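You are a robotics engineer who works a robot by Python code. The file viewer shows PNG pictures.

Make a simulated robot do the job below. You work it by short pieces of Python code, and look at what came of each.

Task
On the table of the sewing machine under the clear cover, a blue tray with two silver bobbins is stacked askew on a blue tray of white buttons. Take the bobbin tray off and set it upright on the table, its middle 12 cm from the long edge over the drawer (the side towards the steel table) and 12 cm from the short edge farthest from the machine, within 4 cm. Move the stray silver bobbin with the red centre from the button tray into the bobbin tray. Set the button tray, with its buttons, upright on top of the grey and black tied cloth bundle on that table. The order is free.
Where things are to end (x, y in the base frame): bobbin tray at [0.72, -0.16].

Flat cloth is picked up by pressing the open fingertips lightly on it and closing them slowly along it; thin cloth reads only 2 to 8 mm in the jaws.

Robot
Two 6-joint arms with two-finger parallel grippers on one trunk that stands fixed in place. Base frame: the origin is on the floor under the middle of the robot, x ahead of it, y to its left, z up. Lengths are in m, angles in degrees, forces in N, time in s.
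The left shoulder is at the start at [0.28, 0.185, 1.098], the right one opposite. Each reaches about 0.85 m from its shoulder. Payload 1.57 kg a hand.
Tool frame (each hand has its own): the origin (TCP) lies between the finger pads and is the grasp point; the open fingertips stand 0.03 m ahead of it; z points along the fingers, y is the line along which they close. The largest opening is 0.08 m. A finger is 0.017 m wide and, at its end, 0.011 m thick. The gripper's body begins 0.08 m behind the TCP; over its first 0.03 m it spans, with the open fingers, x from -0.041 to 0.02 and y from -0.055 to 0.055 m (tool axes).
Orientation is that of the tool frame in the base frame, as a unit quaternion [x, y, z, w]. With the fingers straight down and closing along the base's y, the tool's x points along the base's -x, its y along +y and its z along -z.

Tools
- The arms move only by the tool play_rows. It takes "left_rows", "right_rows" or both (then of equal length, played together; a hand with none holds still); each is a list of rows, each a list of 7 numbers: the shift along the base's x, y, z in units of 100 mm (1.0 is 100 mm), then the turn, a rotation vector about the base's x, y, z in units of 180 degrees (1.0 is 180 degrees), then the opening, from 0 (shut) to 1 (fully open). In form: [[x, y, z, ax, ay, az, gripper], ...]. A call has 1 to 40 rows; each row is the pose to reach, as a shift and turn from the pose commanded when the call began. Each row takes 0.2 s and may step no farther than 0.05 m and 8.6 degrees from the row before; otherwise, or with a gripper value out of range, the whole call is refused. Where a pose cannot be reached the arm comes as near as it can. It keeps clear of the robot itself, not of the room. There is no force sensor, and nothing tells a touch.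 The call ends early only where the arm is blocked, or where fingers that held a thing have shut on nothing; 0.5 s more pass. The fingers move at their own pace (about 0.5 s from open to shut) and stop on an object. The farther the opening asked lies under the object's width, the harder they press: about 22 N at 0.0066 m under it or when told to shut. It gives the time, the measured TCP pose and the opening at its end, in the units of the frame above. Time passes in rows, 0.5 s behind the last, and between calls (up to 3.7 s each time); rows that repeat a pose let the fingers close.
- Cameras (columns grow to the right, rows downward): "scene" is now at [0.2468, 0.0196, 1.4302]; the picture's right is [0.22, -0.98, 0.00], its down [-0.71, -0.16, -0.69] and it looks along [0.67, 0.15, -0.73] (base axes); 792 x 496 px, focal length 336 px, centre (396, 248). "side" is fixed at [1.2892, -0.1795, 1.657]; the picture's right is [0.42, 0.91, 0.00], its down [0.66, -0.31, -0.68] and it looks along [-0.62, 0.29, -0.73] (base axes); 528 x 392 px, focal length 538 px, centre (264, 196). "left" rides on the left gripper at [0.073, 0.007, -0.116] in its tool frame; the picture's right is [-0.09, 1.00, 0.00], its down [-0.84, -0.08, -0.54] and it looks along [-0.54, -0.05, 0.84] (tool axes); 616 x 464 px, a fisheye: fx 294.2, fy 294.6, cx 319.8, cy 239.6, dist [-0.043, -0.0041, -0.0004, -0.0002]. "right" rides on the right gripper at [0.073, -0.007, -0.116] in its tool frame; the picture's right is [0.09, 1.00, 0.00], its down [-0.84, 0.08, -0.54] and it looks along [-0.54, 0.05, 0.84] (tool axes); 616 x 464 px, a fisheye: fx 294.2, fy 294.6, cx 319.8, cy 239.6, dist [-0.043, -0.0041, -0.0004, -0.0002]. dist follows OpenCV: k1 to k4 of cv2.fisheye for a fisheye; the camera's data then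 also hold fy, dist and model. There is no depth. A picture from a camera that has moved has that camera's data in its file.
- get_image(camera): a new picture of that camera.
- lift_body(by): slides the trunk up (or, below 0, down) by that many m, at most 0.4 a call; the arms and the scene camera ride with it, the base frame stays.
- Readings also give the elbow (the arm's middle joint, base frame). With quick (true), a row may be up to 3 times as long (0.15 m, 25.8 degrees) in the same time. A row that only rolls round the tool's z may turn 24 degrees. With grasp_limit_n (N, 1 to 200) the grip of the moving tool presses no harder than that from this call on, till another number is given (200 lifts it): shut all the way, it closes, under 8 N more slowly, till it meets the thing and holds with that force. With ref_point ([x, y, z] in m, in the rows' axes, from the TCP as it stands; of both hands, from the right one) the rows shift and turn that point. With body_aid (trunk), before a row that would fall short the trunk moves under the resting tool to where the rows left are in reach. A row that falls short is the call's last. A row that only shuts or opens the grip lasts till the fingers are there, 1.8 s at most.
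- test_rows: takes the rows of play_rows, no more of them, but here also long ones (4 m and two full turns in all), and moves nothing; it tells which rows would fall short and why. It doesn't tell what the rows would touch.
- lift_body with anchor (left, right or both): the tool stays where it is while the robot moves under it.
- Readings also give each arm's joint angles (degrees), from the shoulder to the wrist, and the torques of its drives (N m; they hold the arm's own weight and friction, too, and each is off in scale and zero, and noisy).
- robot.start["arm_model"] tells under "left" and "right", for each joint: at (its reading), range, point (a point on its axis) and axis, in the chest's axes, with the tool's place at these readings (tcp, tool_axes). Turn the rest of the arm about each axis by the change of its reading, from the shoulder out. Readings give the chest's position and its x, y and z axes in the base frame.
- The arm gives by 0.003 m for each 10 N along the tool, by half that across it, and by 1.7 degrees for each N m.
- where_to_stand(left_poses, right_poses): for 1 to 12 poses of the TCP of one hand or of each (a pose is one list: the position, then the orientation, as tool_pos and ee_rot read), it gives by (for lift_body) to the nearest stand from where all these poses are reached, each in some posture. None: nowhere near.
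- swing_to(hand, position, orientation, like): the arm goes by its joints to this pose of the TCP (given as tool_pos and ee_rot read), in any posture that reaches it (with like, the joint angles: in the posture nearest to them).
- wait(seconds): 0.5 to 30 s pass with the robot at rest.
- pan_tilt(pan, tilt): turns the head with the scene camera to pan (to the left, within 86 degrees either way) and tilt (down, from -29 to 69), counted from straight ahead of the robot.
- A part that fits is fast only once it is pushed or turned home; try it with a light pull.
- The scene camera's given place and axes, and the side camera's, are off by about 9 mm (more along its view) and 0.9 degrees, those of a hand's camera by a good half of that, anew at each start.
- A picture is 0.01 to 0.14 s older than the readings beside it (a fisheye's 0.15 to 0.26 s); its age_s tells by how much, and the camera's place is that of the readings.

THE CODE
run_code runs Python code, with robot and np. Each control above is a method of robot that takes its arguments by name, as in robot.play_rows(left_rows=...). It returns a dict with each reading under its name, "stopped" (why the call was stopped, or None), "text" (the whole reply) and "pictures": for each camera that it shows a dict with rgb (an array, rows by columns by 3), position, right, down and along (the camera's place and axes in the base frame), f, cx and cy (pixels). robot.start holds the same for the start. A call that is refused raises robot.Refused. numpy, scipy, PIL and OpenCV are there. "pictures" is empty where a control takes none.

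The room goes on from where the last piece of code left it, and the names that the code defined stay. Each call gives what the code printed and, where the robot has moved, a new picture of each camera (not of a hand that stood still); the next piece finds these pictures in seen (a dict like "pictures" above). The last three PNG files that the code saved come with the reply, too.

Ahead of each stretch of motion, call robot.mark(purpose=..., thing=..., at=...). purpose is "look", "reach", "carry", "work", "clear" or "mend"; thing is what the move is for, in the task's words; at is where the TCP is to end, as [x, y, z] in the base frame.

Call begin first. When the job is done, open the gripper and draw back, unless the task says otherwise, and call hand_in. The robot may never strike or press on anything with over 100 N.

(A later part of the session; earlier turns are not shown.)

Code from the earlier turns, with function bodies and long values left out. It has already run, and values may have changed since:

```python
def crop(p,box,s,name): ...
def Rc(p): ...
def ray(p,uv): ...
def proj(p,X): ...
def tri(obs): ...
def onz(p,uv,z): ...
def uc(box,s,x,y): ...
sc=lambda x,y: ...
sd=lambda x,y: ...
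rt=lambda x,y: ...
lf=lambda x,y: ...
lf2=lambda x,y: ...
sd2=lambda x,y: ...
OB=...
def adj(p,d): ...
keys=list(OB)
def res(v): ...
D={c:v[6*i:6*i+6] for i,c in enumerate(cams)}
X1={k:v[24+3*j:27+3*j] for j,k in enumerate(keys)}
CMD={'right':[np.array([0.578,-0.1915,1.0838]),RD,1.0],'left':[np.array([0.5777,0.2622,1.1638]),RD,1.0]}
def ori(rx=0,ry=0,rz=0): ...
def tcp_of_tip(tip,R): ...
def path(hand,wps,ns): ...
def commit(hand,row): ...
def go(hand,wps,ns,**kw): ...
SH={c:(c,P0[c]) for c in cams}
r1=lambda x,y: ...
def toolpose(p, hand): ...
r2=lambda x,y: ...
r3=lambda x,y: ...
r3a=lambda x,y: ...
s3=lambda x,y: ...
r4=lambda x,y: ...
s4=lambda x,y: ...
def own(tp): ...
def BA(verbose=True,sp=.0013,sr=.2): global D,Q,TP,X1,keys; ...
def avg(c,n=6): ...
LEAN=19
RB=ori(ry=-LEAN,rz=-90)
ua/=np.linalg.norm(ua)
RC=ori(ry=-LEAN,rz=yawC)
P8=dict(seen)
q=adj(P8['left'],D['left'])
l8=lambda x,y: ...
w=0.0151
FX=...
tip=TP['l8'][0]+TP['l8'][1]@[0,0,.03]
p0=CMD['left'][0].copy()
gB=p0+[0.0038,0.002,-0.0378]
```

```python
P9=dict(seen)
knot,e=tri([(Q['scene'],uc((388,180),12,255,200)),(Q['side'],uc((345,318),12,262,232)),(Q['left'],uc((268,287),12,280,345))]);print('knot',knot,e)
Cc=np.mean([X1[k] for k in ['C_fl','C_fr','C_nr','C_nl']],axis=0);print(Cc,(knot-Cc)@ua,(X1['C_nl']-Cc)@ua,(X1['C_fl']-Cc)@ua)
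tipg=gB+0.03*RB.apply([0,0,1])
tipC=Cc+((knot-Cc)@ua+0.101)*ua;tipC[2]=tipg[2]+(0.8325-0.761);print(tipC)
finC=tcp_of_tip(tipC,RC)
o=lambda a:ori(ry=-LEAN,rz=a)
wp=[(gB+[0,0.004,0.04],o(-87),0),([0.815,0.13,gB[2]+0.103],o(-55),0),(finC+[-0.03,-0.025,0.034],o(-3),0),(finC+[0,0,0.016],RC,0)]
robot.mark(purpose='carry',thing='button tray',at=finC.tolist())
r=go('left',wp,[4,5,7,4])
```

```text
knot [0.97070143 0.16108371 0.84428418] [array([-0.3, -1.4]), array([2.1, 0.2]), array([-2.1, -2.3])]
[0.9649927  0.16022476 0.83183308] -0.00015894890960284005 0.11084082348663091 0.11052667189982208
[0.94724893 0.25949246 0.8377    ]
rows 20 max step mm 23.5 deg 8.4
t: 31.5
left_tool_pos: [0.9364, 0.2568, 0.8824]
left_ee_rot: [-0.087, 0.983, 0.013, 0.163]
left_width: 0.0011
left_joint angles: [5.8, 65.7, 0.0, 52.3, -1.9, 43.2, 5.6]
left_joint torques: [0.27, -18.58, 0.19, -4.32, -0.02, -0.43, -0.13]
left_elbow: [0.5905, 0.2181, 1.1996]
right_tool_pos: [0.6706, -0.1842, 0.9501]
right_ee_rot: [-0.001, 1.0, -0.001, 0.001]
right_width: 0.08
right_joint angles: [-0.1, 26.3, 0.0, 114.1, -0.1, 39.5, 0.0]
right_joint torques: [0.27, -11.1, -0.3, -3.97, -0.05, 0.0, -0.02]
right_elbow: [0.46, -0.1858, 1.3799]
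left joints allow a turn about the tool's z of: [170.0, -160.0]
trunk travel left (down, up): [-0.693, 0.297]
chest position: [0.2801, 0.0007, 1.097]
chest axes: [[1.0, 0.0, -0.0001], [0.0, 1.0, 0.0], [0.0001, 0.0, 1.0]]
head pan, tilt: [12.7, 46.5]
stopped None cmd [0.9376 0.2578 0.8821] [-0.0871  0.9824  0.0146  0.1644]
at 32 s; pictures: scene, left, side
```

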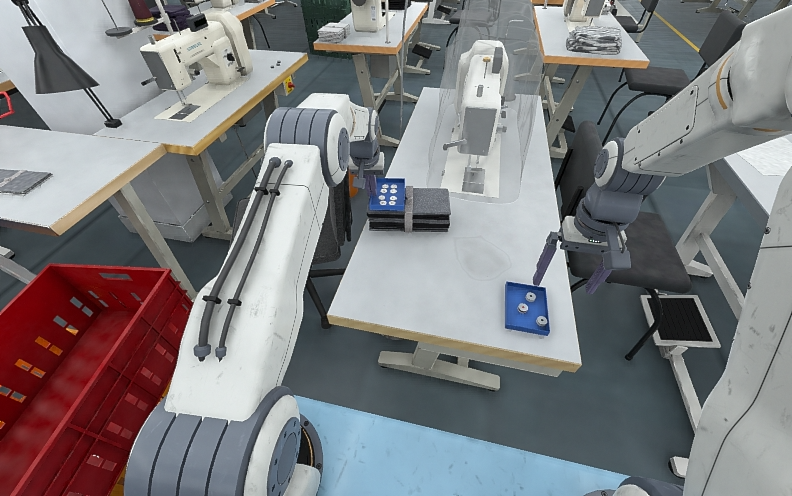

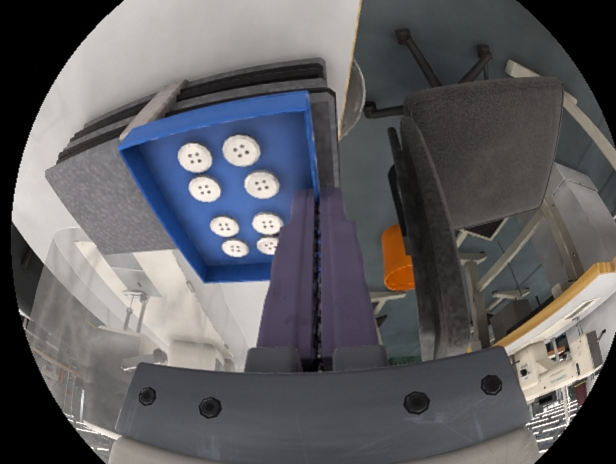

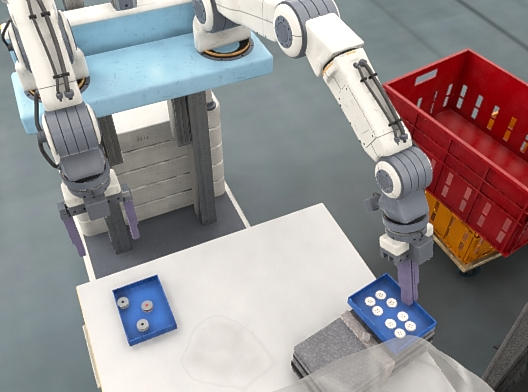

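```python
P10=dict(seen)
crop(P10['left'],(100,50,360,300),5,'a.png')
crop(P10['side'],(325,260,450,370),9,'b.png')
crop(P10['scene'],(355,165,460,240),11,'c.png')
```

```text
at 32 s; pictures: a.png, b.png, c.png
```

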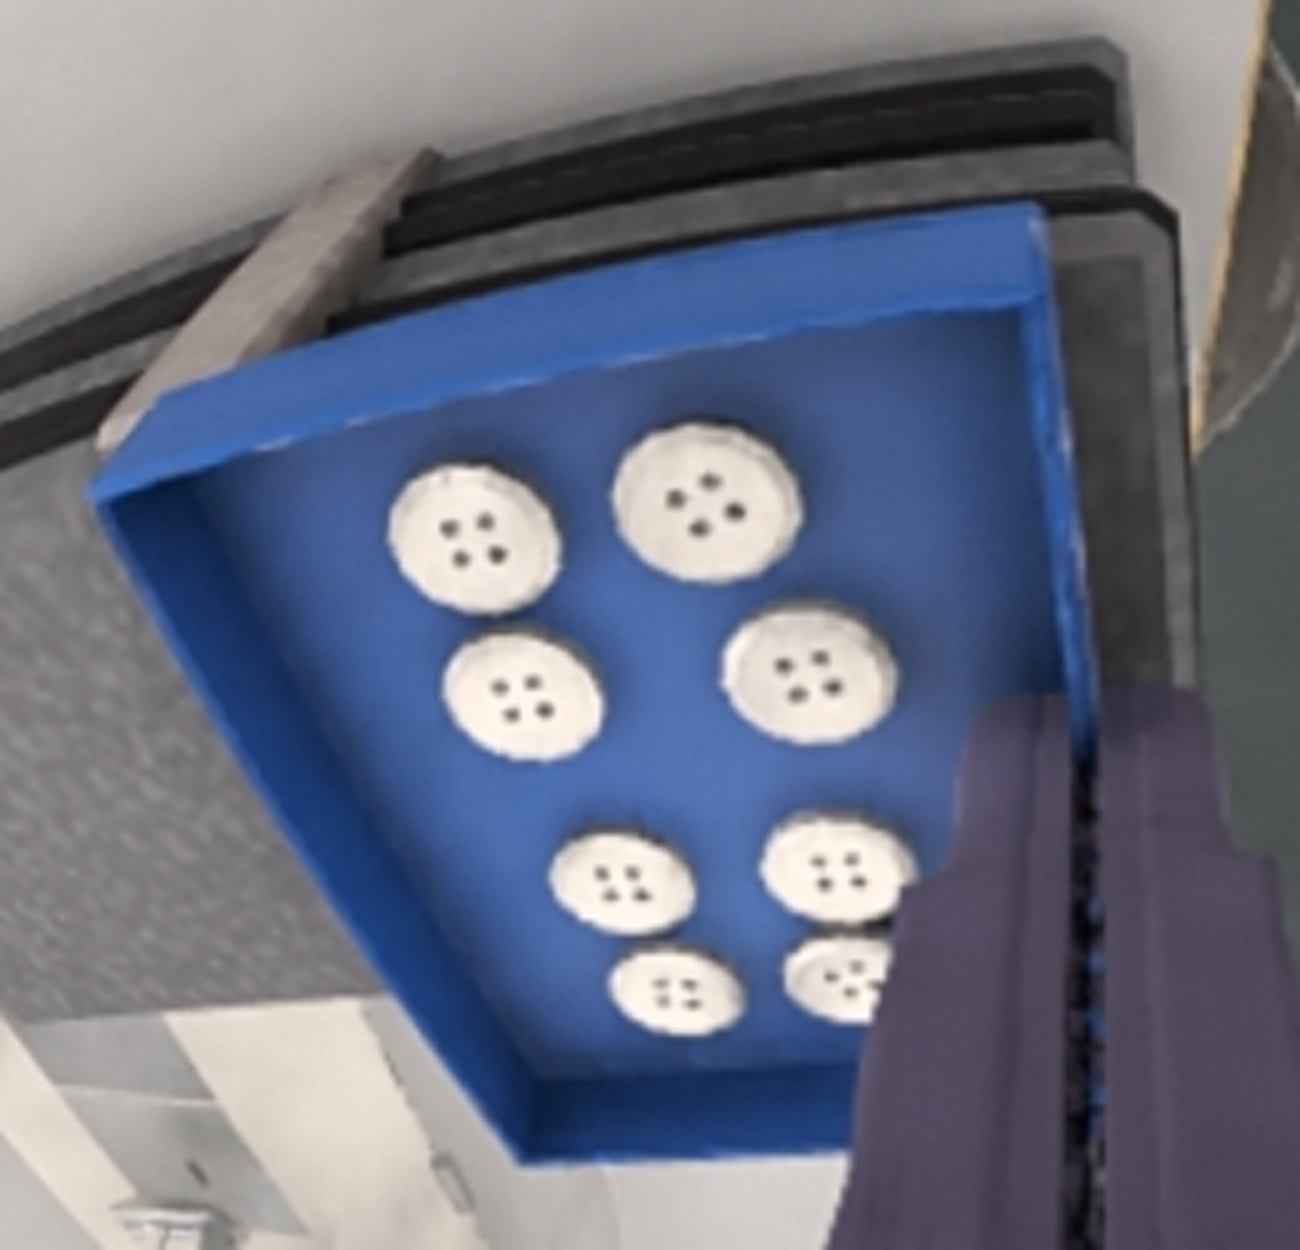

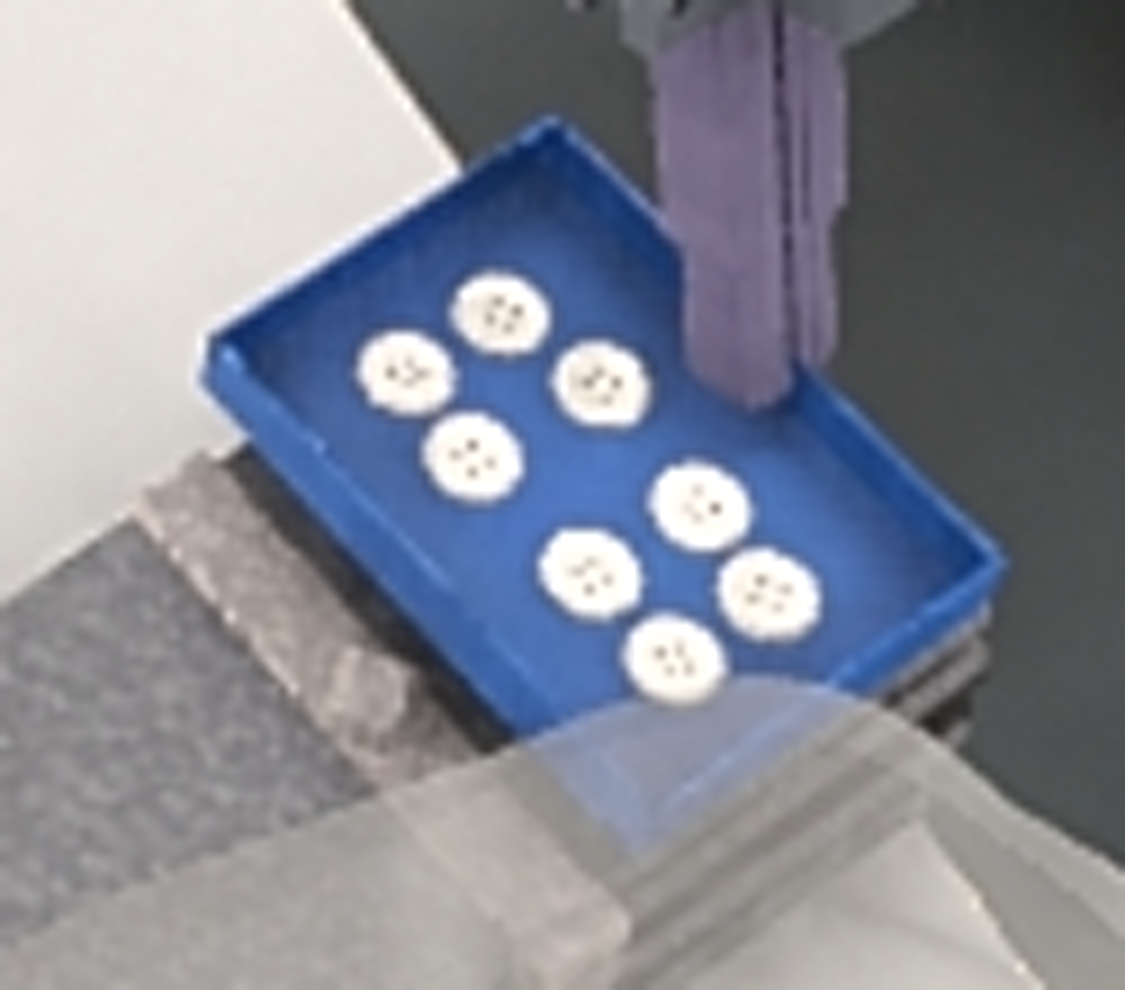

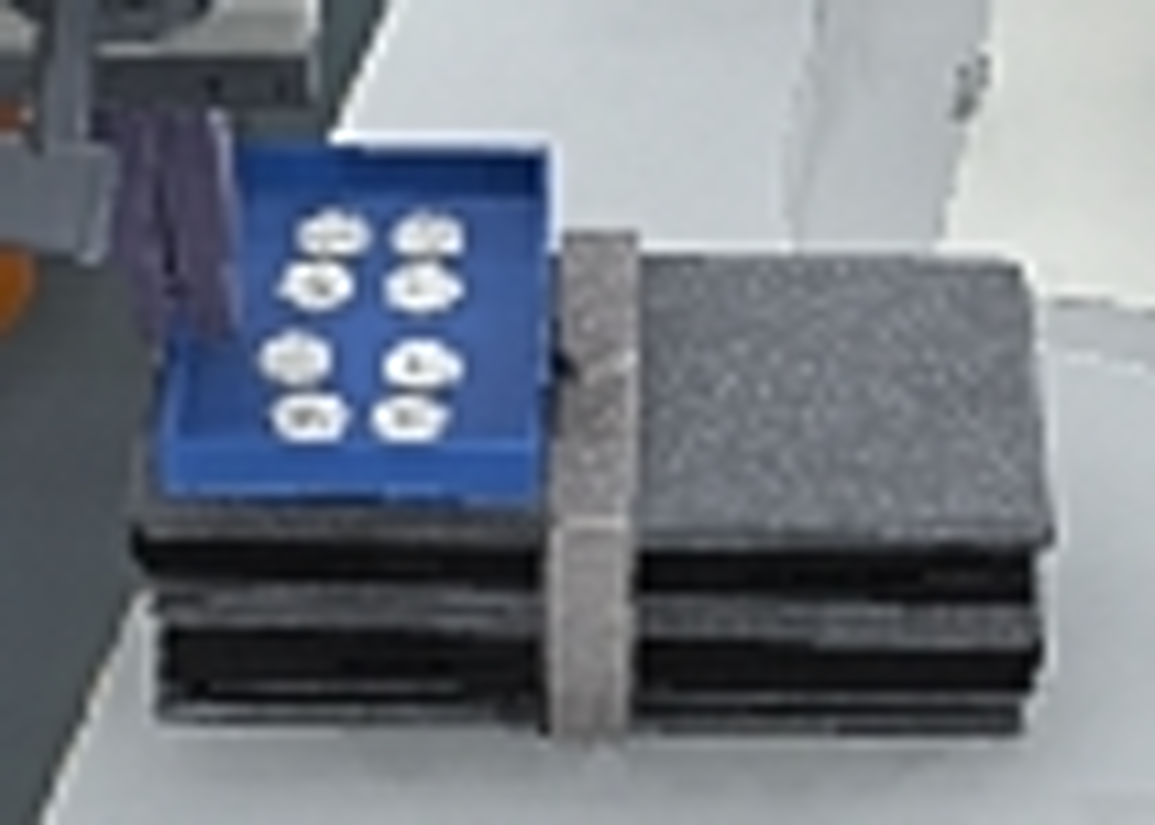

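```python
SH['l10']=('left',P10['left'])
la=lambda x,y:('l10',uc((100,50),5,x,y));sa=lambda x,y:('side',uc((325,260),9,x,y));ca=lambda x,y:('scene',uc((355,165),11,x,y))
OB['G_nl']=[la(1047,285),sa(552,114),ca(160,443)]
OB['G_nr']=[la(86,492),sa(203,337),ca(540,448)]
OB['G_fr']=[la(518,1168),sa(645,820),ca(550,145)]
OB['bg1']=[la(474,540),sa(406,372),ca(409,417)]
OB['bg2']=[la(705,504),sa(502,313),ca(309,416)]
OB['bg3']=[la(622,884),sa(591,574),ca(422,287)]
OB['bg5']=[la(809,676),sa(601,384),ca(295,358)]
OB['bg7']=[la(676,993),sa(675,658),ca(427,235)]
OB['C_nl'].append(la(1160,245))
OB['C_fr'].append(la(22,1022))
OB['C_band']=[la(96,440),sa(133,497),ca(632,526)]
FX+=[('l10',la(1083,692)[1],'l10',np.array([0,0,.03]),1,.7)]
BA(verbose=False)
va=np.array([ua[1],-ua[0],0])
for k in keys:
    if k[0] in 'GC' or k[:2]=='bg': print(k,X1[k].round(4),'along',round((X1[k]-Cc)@ua,4),'across',round((X1[k]-Cc)@va,4),max(np.abs(proj(Q[s],X1[k])[0]-uv).max() for s,uv in OB[k]).round(1))
for n,(s,uv),z in [('band left',ca(555,500),.835),('band left far',ca(565,235),.835),('knot left',sa(410,680),.840),('band left side',sa(205,455),.835)]:
    X=onz(Q[s],uv,z);print(n,round((X-Cc)@ua,4),round((X-Cc)@va,4))
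print(TP['l10'][0])
```

```text
C_fl [0.9984 0.2794 0.8339] along 0.1114 across 0.0539 0.4
C_fr [1.0381 0.0606 0.833 ] along -0.111 across 0.0545 0.3
C_nr [0.9315 0.0436 0.8315] along -0.1089 across -0.0534 1.3
C_nl [0.8952 0.2614 0.8317] along 0.1119 across -0.0509 1.2
G_nl [0.8852 0.2496 0.8646] along 0.1021 across -0.0628 0.5
G_nr [0.9013 0.1607 0.8645] along 0.0117 across -0.0627 0.5
G_fr [1.0186 0.1818 0.8654] along 0.0118 across 0.0566 0.7
bg1 [0.9179 0.1964 0.8537] along 0.0439 across -0.04 0.2
bg2 [0.9142 0.2202 0.8536] along 0.068 across -0.0395 0.2
bg3 [0.9689 0.2047 0.8536] along 0.0431 across 0.0117 0.1
bg5 [0.9355 0.2292 0.8535] along 0.0731 across -0.0169 0.0
bg7 [0.9899 0.2087 0.854 ] along 0.0433 across 0.033 0.1
C_band [0.9122 0.1412 0.8364] along -0.0094 across -0.0554 0.5
band left 0.0083 -0.0468
band left far 0.0088 0.0591
knot left 0.0072 0.0047
band left side 0.0093 -0.055
[0.93640658 0.25753868 0.88298036]
at 32 s; pictures: none, as the robot has not moved
```

```python
finC=CMD['left'][0]+0.0028*va+0.001*ua+[0,0,-0.015]
robot.mark(purpose='carry',thing='button tray',at=finC.tolist())
r=go('left',[(finC,RC,0)],[4])
```

```text
rows 4 max step mm 5.3 deg 0.0
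t: 32.8
left_tool_pos: [0.9394, 0.258, 0.8687]
left_ee_rot: [-0.087, 0.983, 0.013, 0.163]
left_width: 0.0011
left_joint angles: [5.9, 67.9, 0.0, 50.5, -1.8, 42.7, 5.3]
left_joint torques: [0.52, -17.46, 0.28, -3.71, -0.08, -0.29, -0.09]
left_elbow: [0.5948, 0.2178, 1.1872]
right_tool_pos: [0.6706, -0.1843, 0.9501]
right_ee_rot: [-0.001, 1.0, -0.001, 0.001]
right_width: 0.08
right_joint angles: [-0.1, 26.3, 0.0, 114.1, -0.1, 39.5, 0.0]
right_joint torques: [0.08, -11.24, -0.21, -3.97, -0.05, 0.05, 0.0]
right_elbow: [0.46, -0.1858, 1.3799]
left joints allow a turn about the tool's z of: [170.0, -160.0]
trunk travel left (down, up): [-0.693, 0.297]
chest position: [0.2801, 0.0007, 1.097]
chest axes: [[1.0, 0.0, -0.0001], [0.0, 1.0, 0.0], [0.0001, 0.0, 1.0]]
head pan, tilt: [12.7, 46.5]
stopped None cmd [0.9402 0.2593 0.8671] [-0.0871  0.9824  0.0146  0.1644]
at 33 s; pictures: scene, left, side
```

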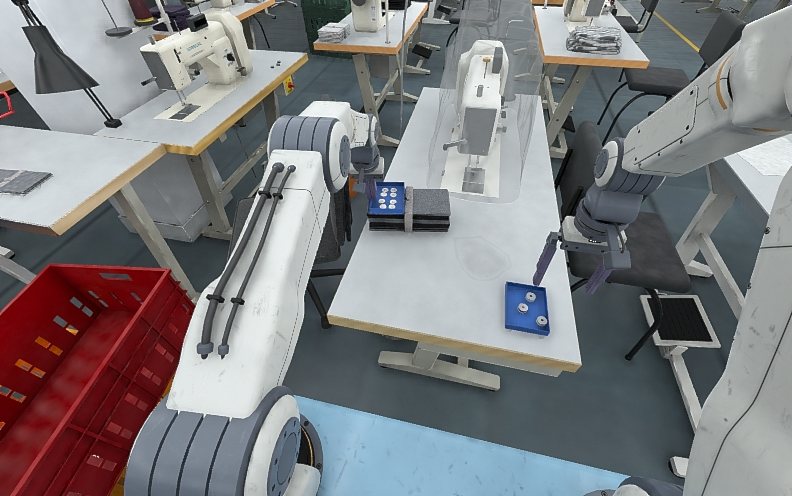

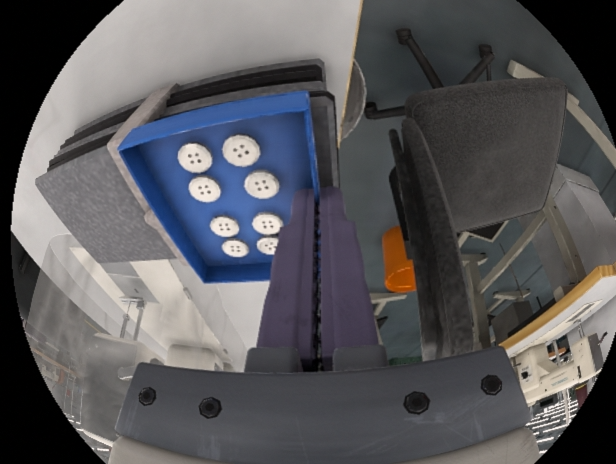

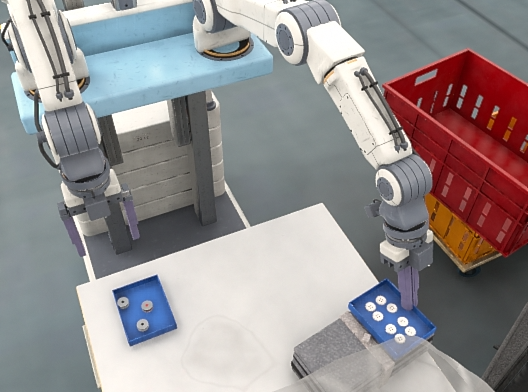

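```python
backL=np.array([0.78,0.31,1.0])
robot.mark(purpose='clear',thing='button tray',at=backL.tolist())
r=go('left',[(finC,RC,0.17),(finC+[-0.008,-0.001,0.032],RC,0.19),(backL,ori(ry=-8,rz=10),1.0)],[2,3,7])
```

```text
rows 12 max step mm 38.0 deg 2.3
t: 36.1
left_tool_pos: [0.7812, 0.3096, 1.0006]
left_ee_rot: [-0.089, 0.993, 0.006, 0.072]
left_width: 0.0795
left_joint angles: [14.3, 35.0, 0.0, 86.7, 0.8, 50.1, -4.7]
left_joint torques: [0.49, -14.25, 0.26, -3.94, 0.06, -0.06, -0.14]
left_elbow: [0.4899, 0.2403, 1.3495]
right_tool_pos: [0.6706, -0.1842, 0.9501]
right_ee_rot: [-0.001, 1.0, -0.001, 0.001]
right_width: 0.08
right_joint angles: [-0.1, 26.3, 0.0, 114.1, -0.1, 39.6, 0.0]
right_joint torques: [-0.01, -11.7, -0.3, -3.7, -0.04, -0.1, 0.01]
right_elbow: [0.46, -0.1858, 1.3799]
left joints allow a turn about the tool's z of: [160.0, -170.0]
trunk travel left (down, up): [-0.693, 0.297]
chest position: [0.2801, 0.0007, 1.097]
chest axes: [[1.0, 0.0, -0.0001], [0.0, 1.0, 0.0], [0.0001, 0.0, 1.0]]
head pan, tilt: [12.7, 46.5]
stopped None cmd [0.78 0.31 1.  ] [-0.0869  0.9938  0.0061  0.0695]
at 36 s; pictures: scene, left, side
```

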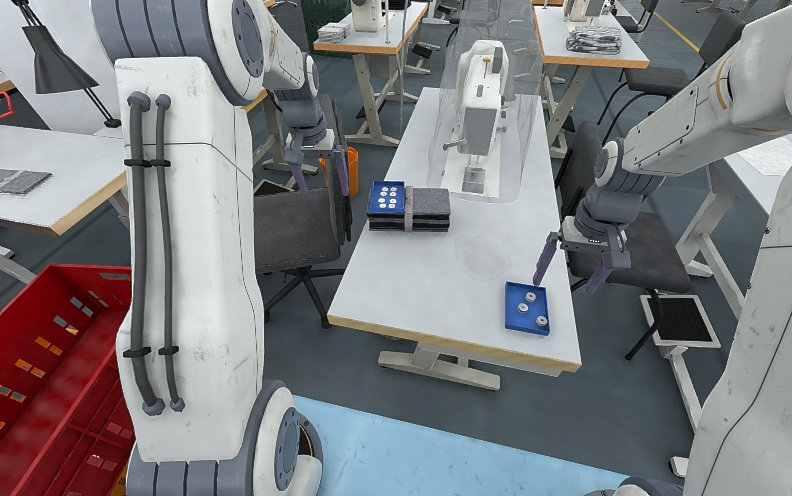

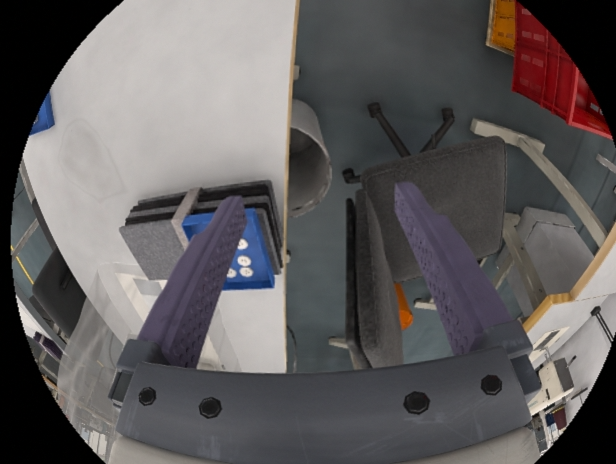

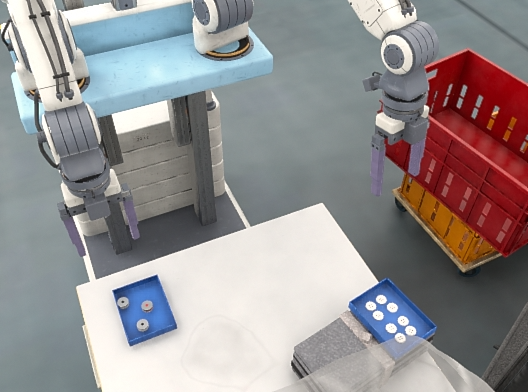

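```python
PF={c:robot.get_image(camera=c)['pictures'][c] for c in ('scene','side','right')}
crop(PF['side'],(325,260,450,370),9,'a.png')
crop(PF['scene'],(355,165,460,240),11,'b.png')
crop(PF['right'],(230,75,410,255),5,'c.png')
q=adj(PF['right'],D['right'])
cs=np.array([onz(q,uv,0.779) for uv in [(296,135),(383,142),(366,242),(291,237)]]);print(cs.round(3),cs.mean(0).round(3))
print('table corner',onz(q,(241,86),0.761).round(3))
```

```text
[[ 0.657 -0.207  0.779]
 [ 0.654 -0.119  0.779]
 [ 0.776 -0.117  0.779]
 [ 0.777 -0.206  0.779]] [ 0.716 -0.162  0.779]
table corner [ 0.608 -0.27   0.761]
at 36 s; pictures: a.png, b.png, c.png
```

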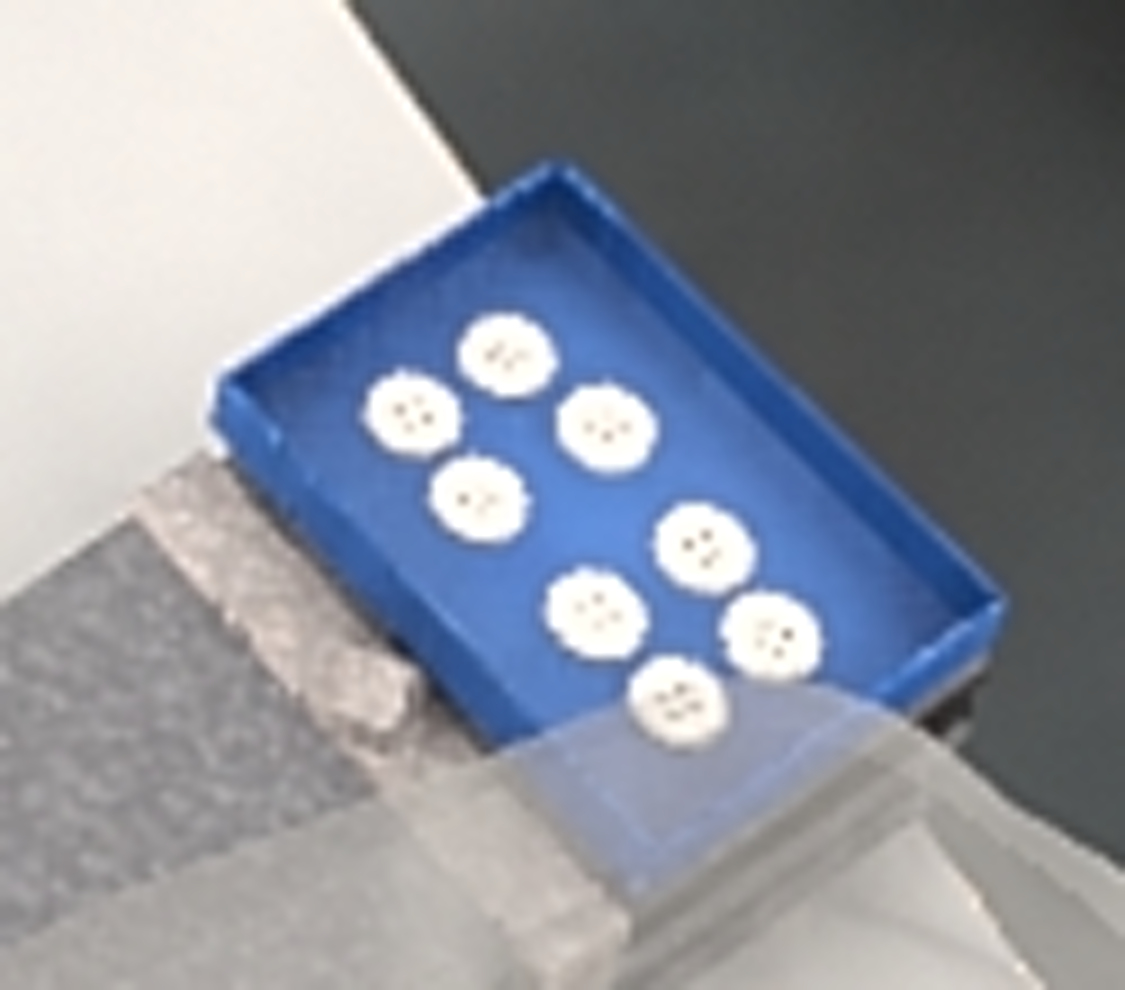

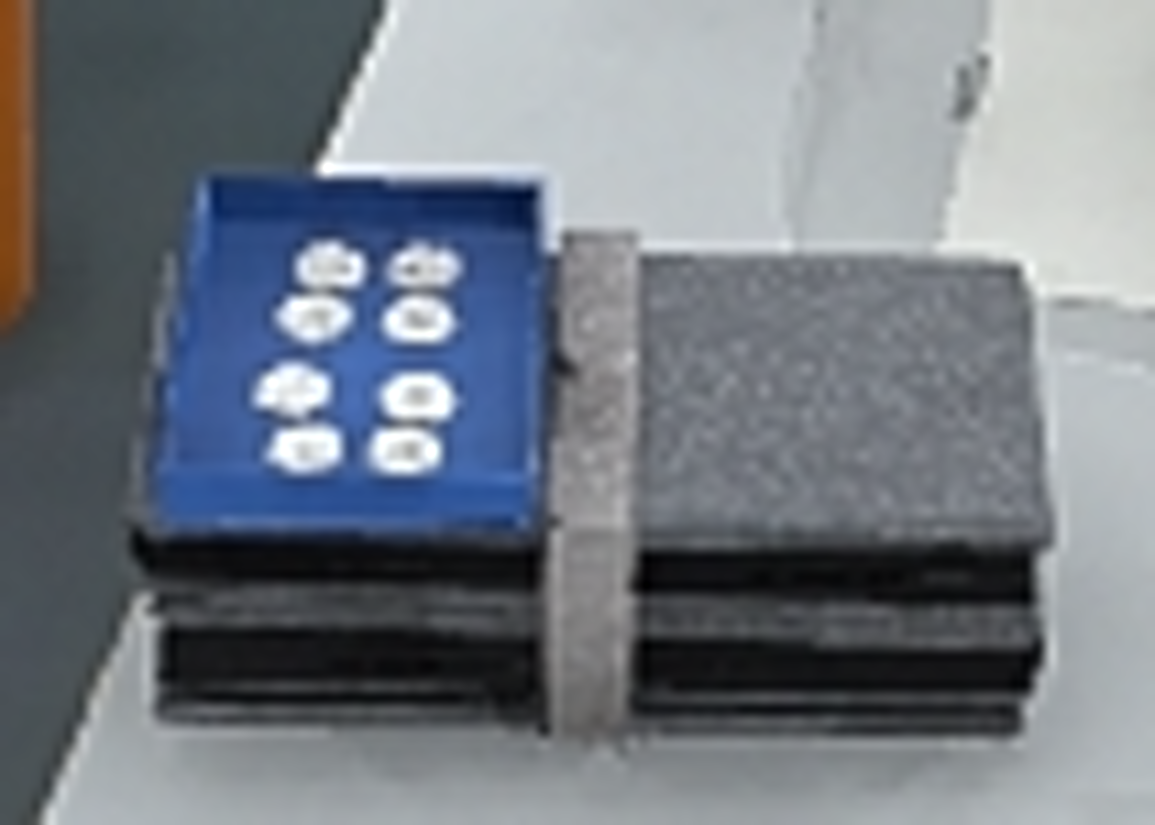

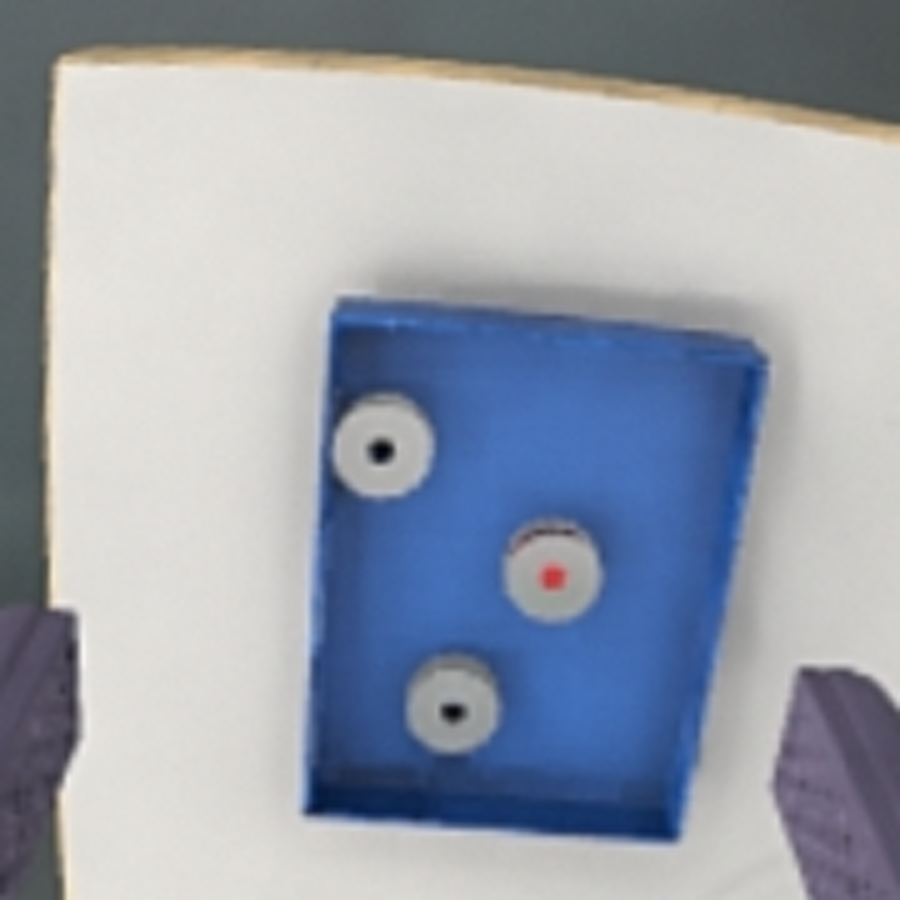

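Request:
hand_in()

```text
Handed in.
```

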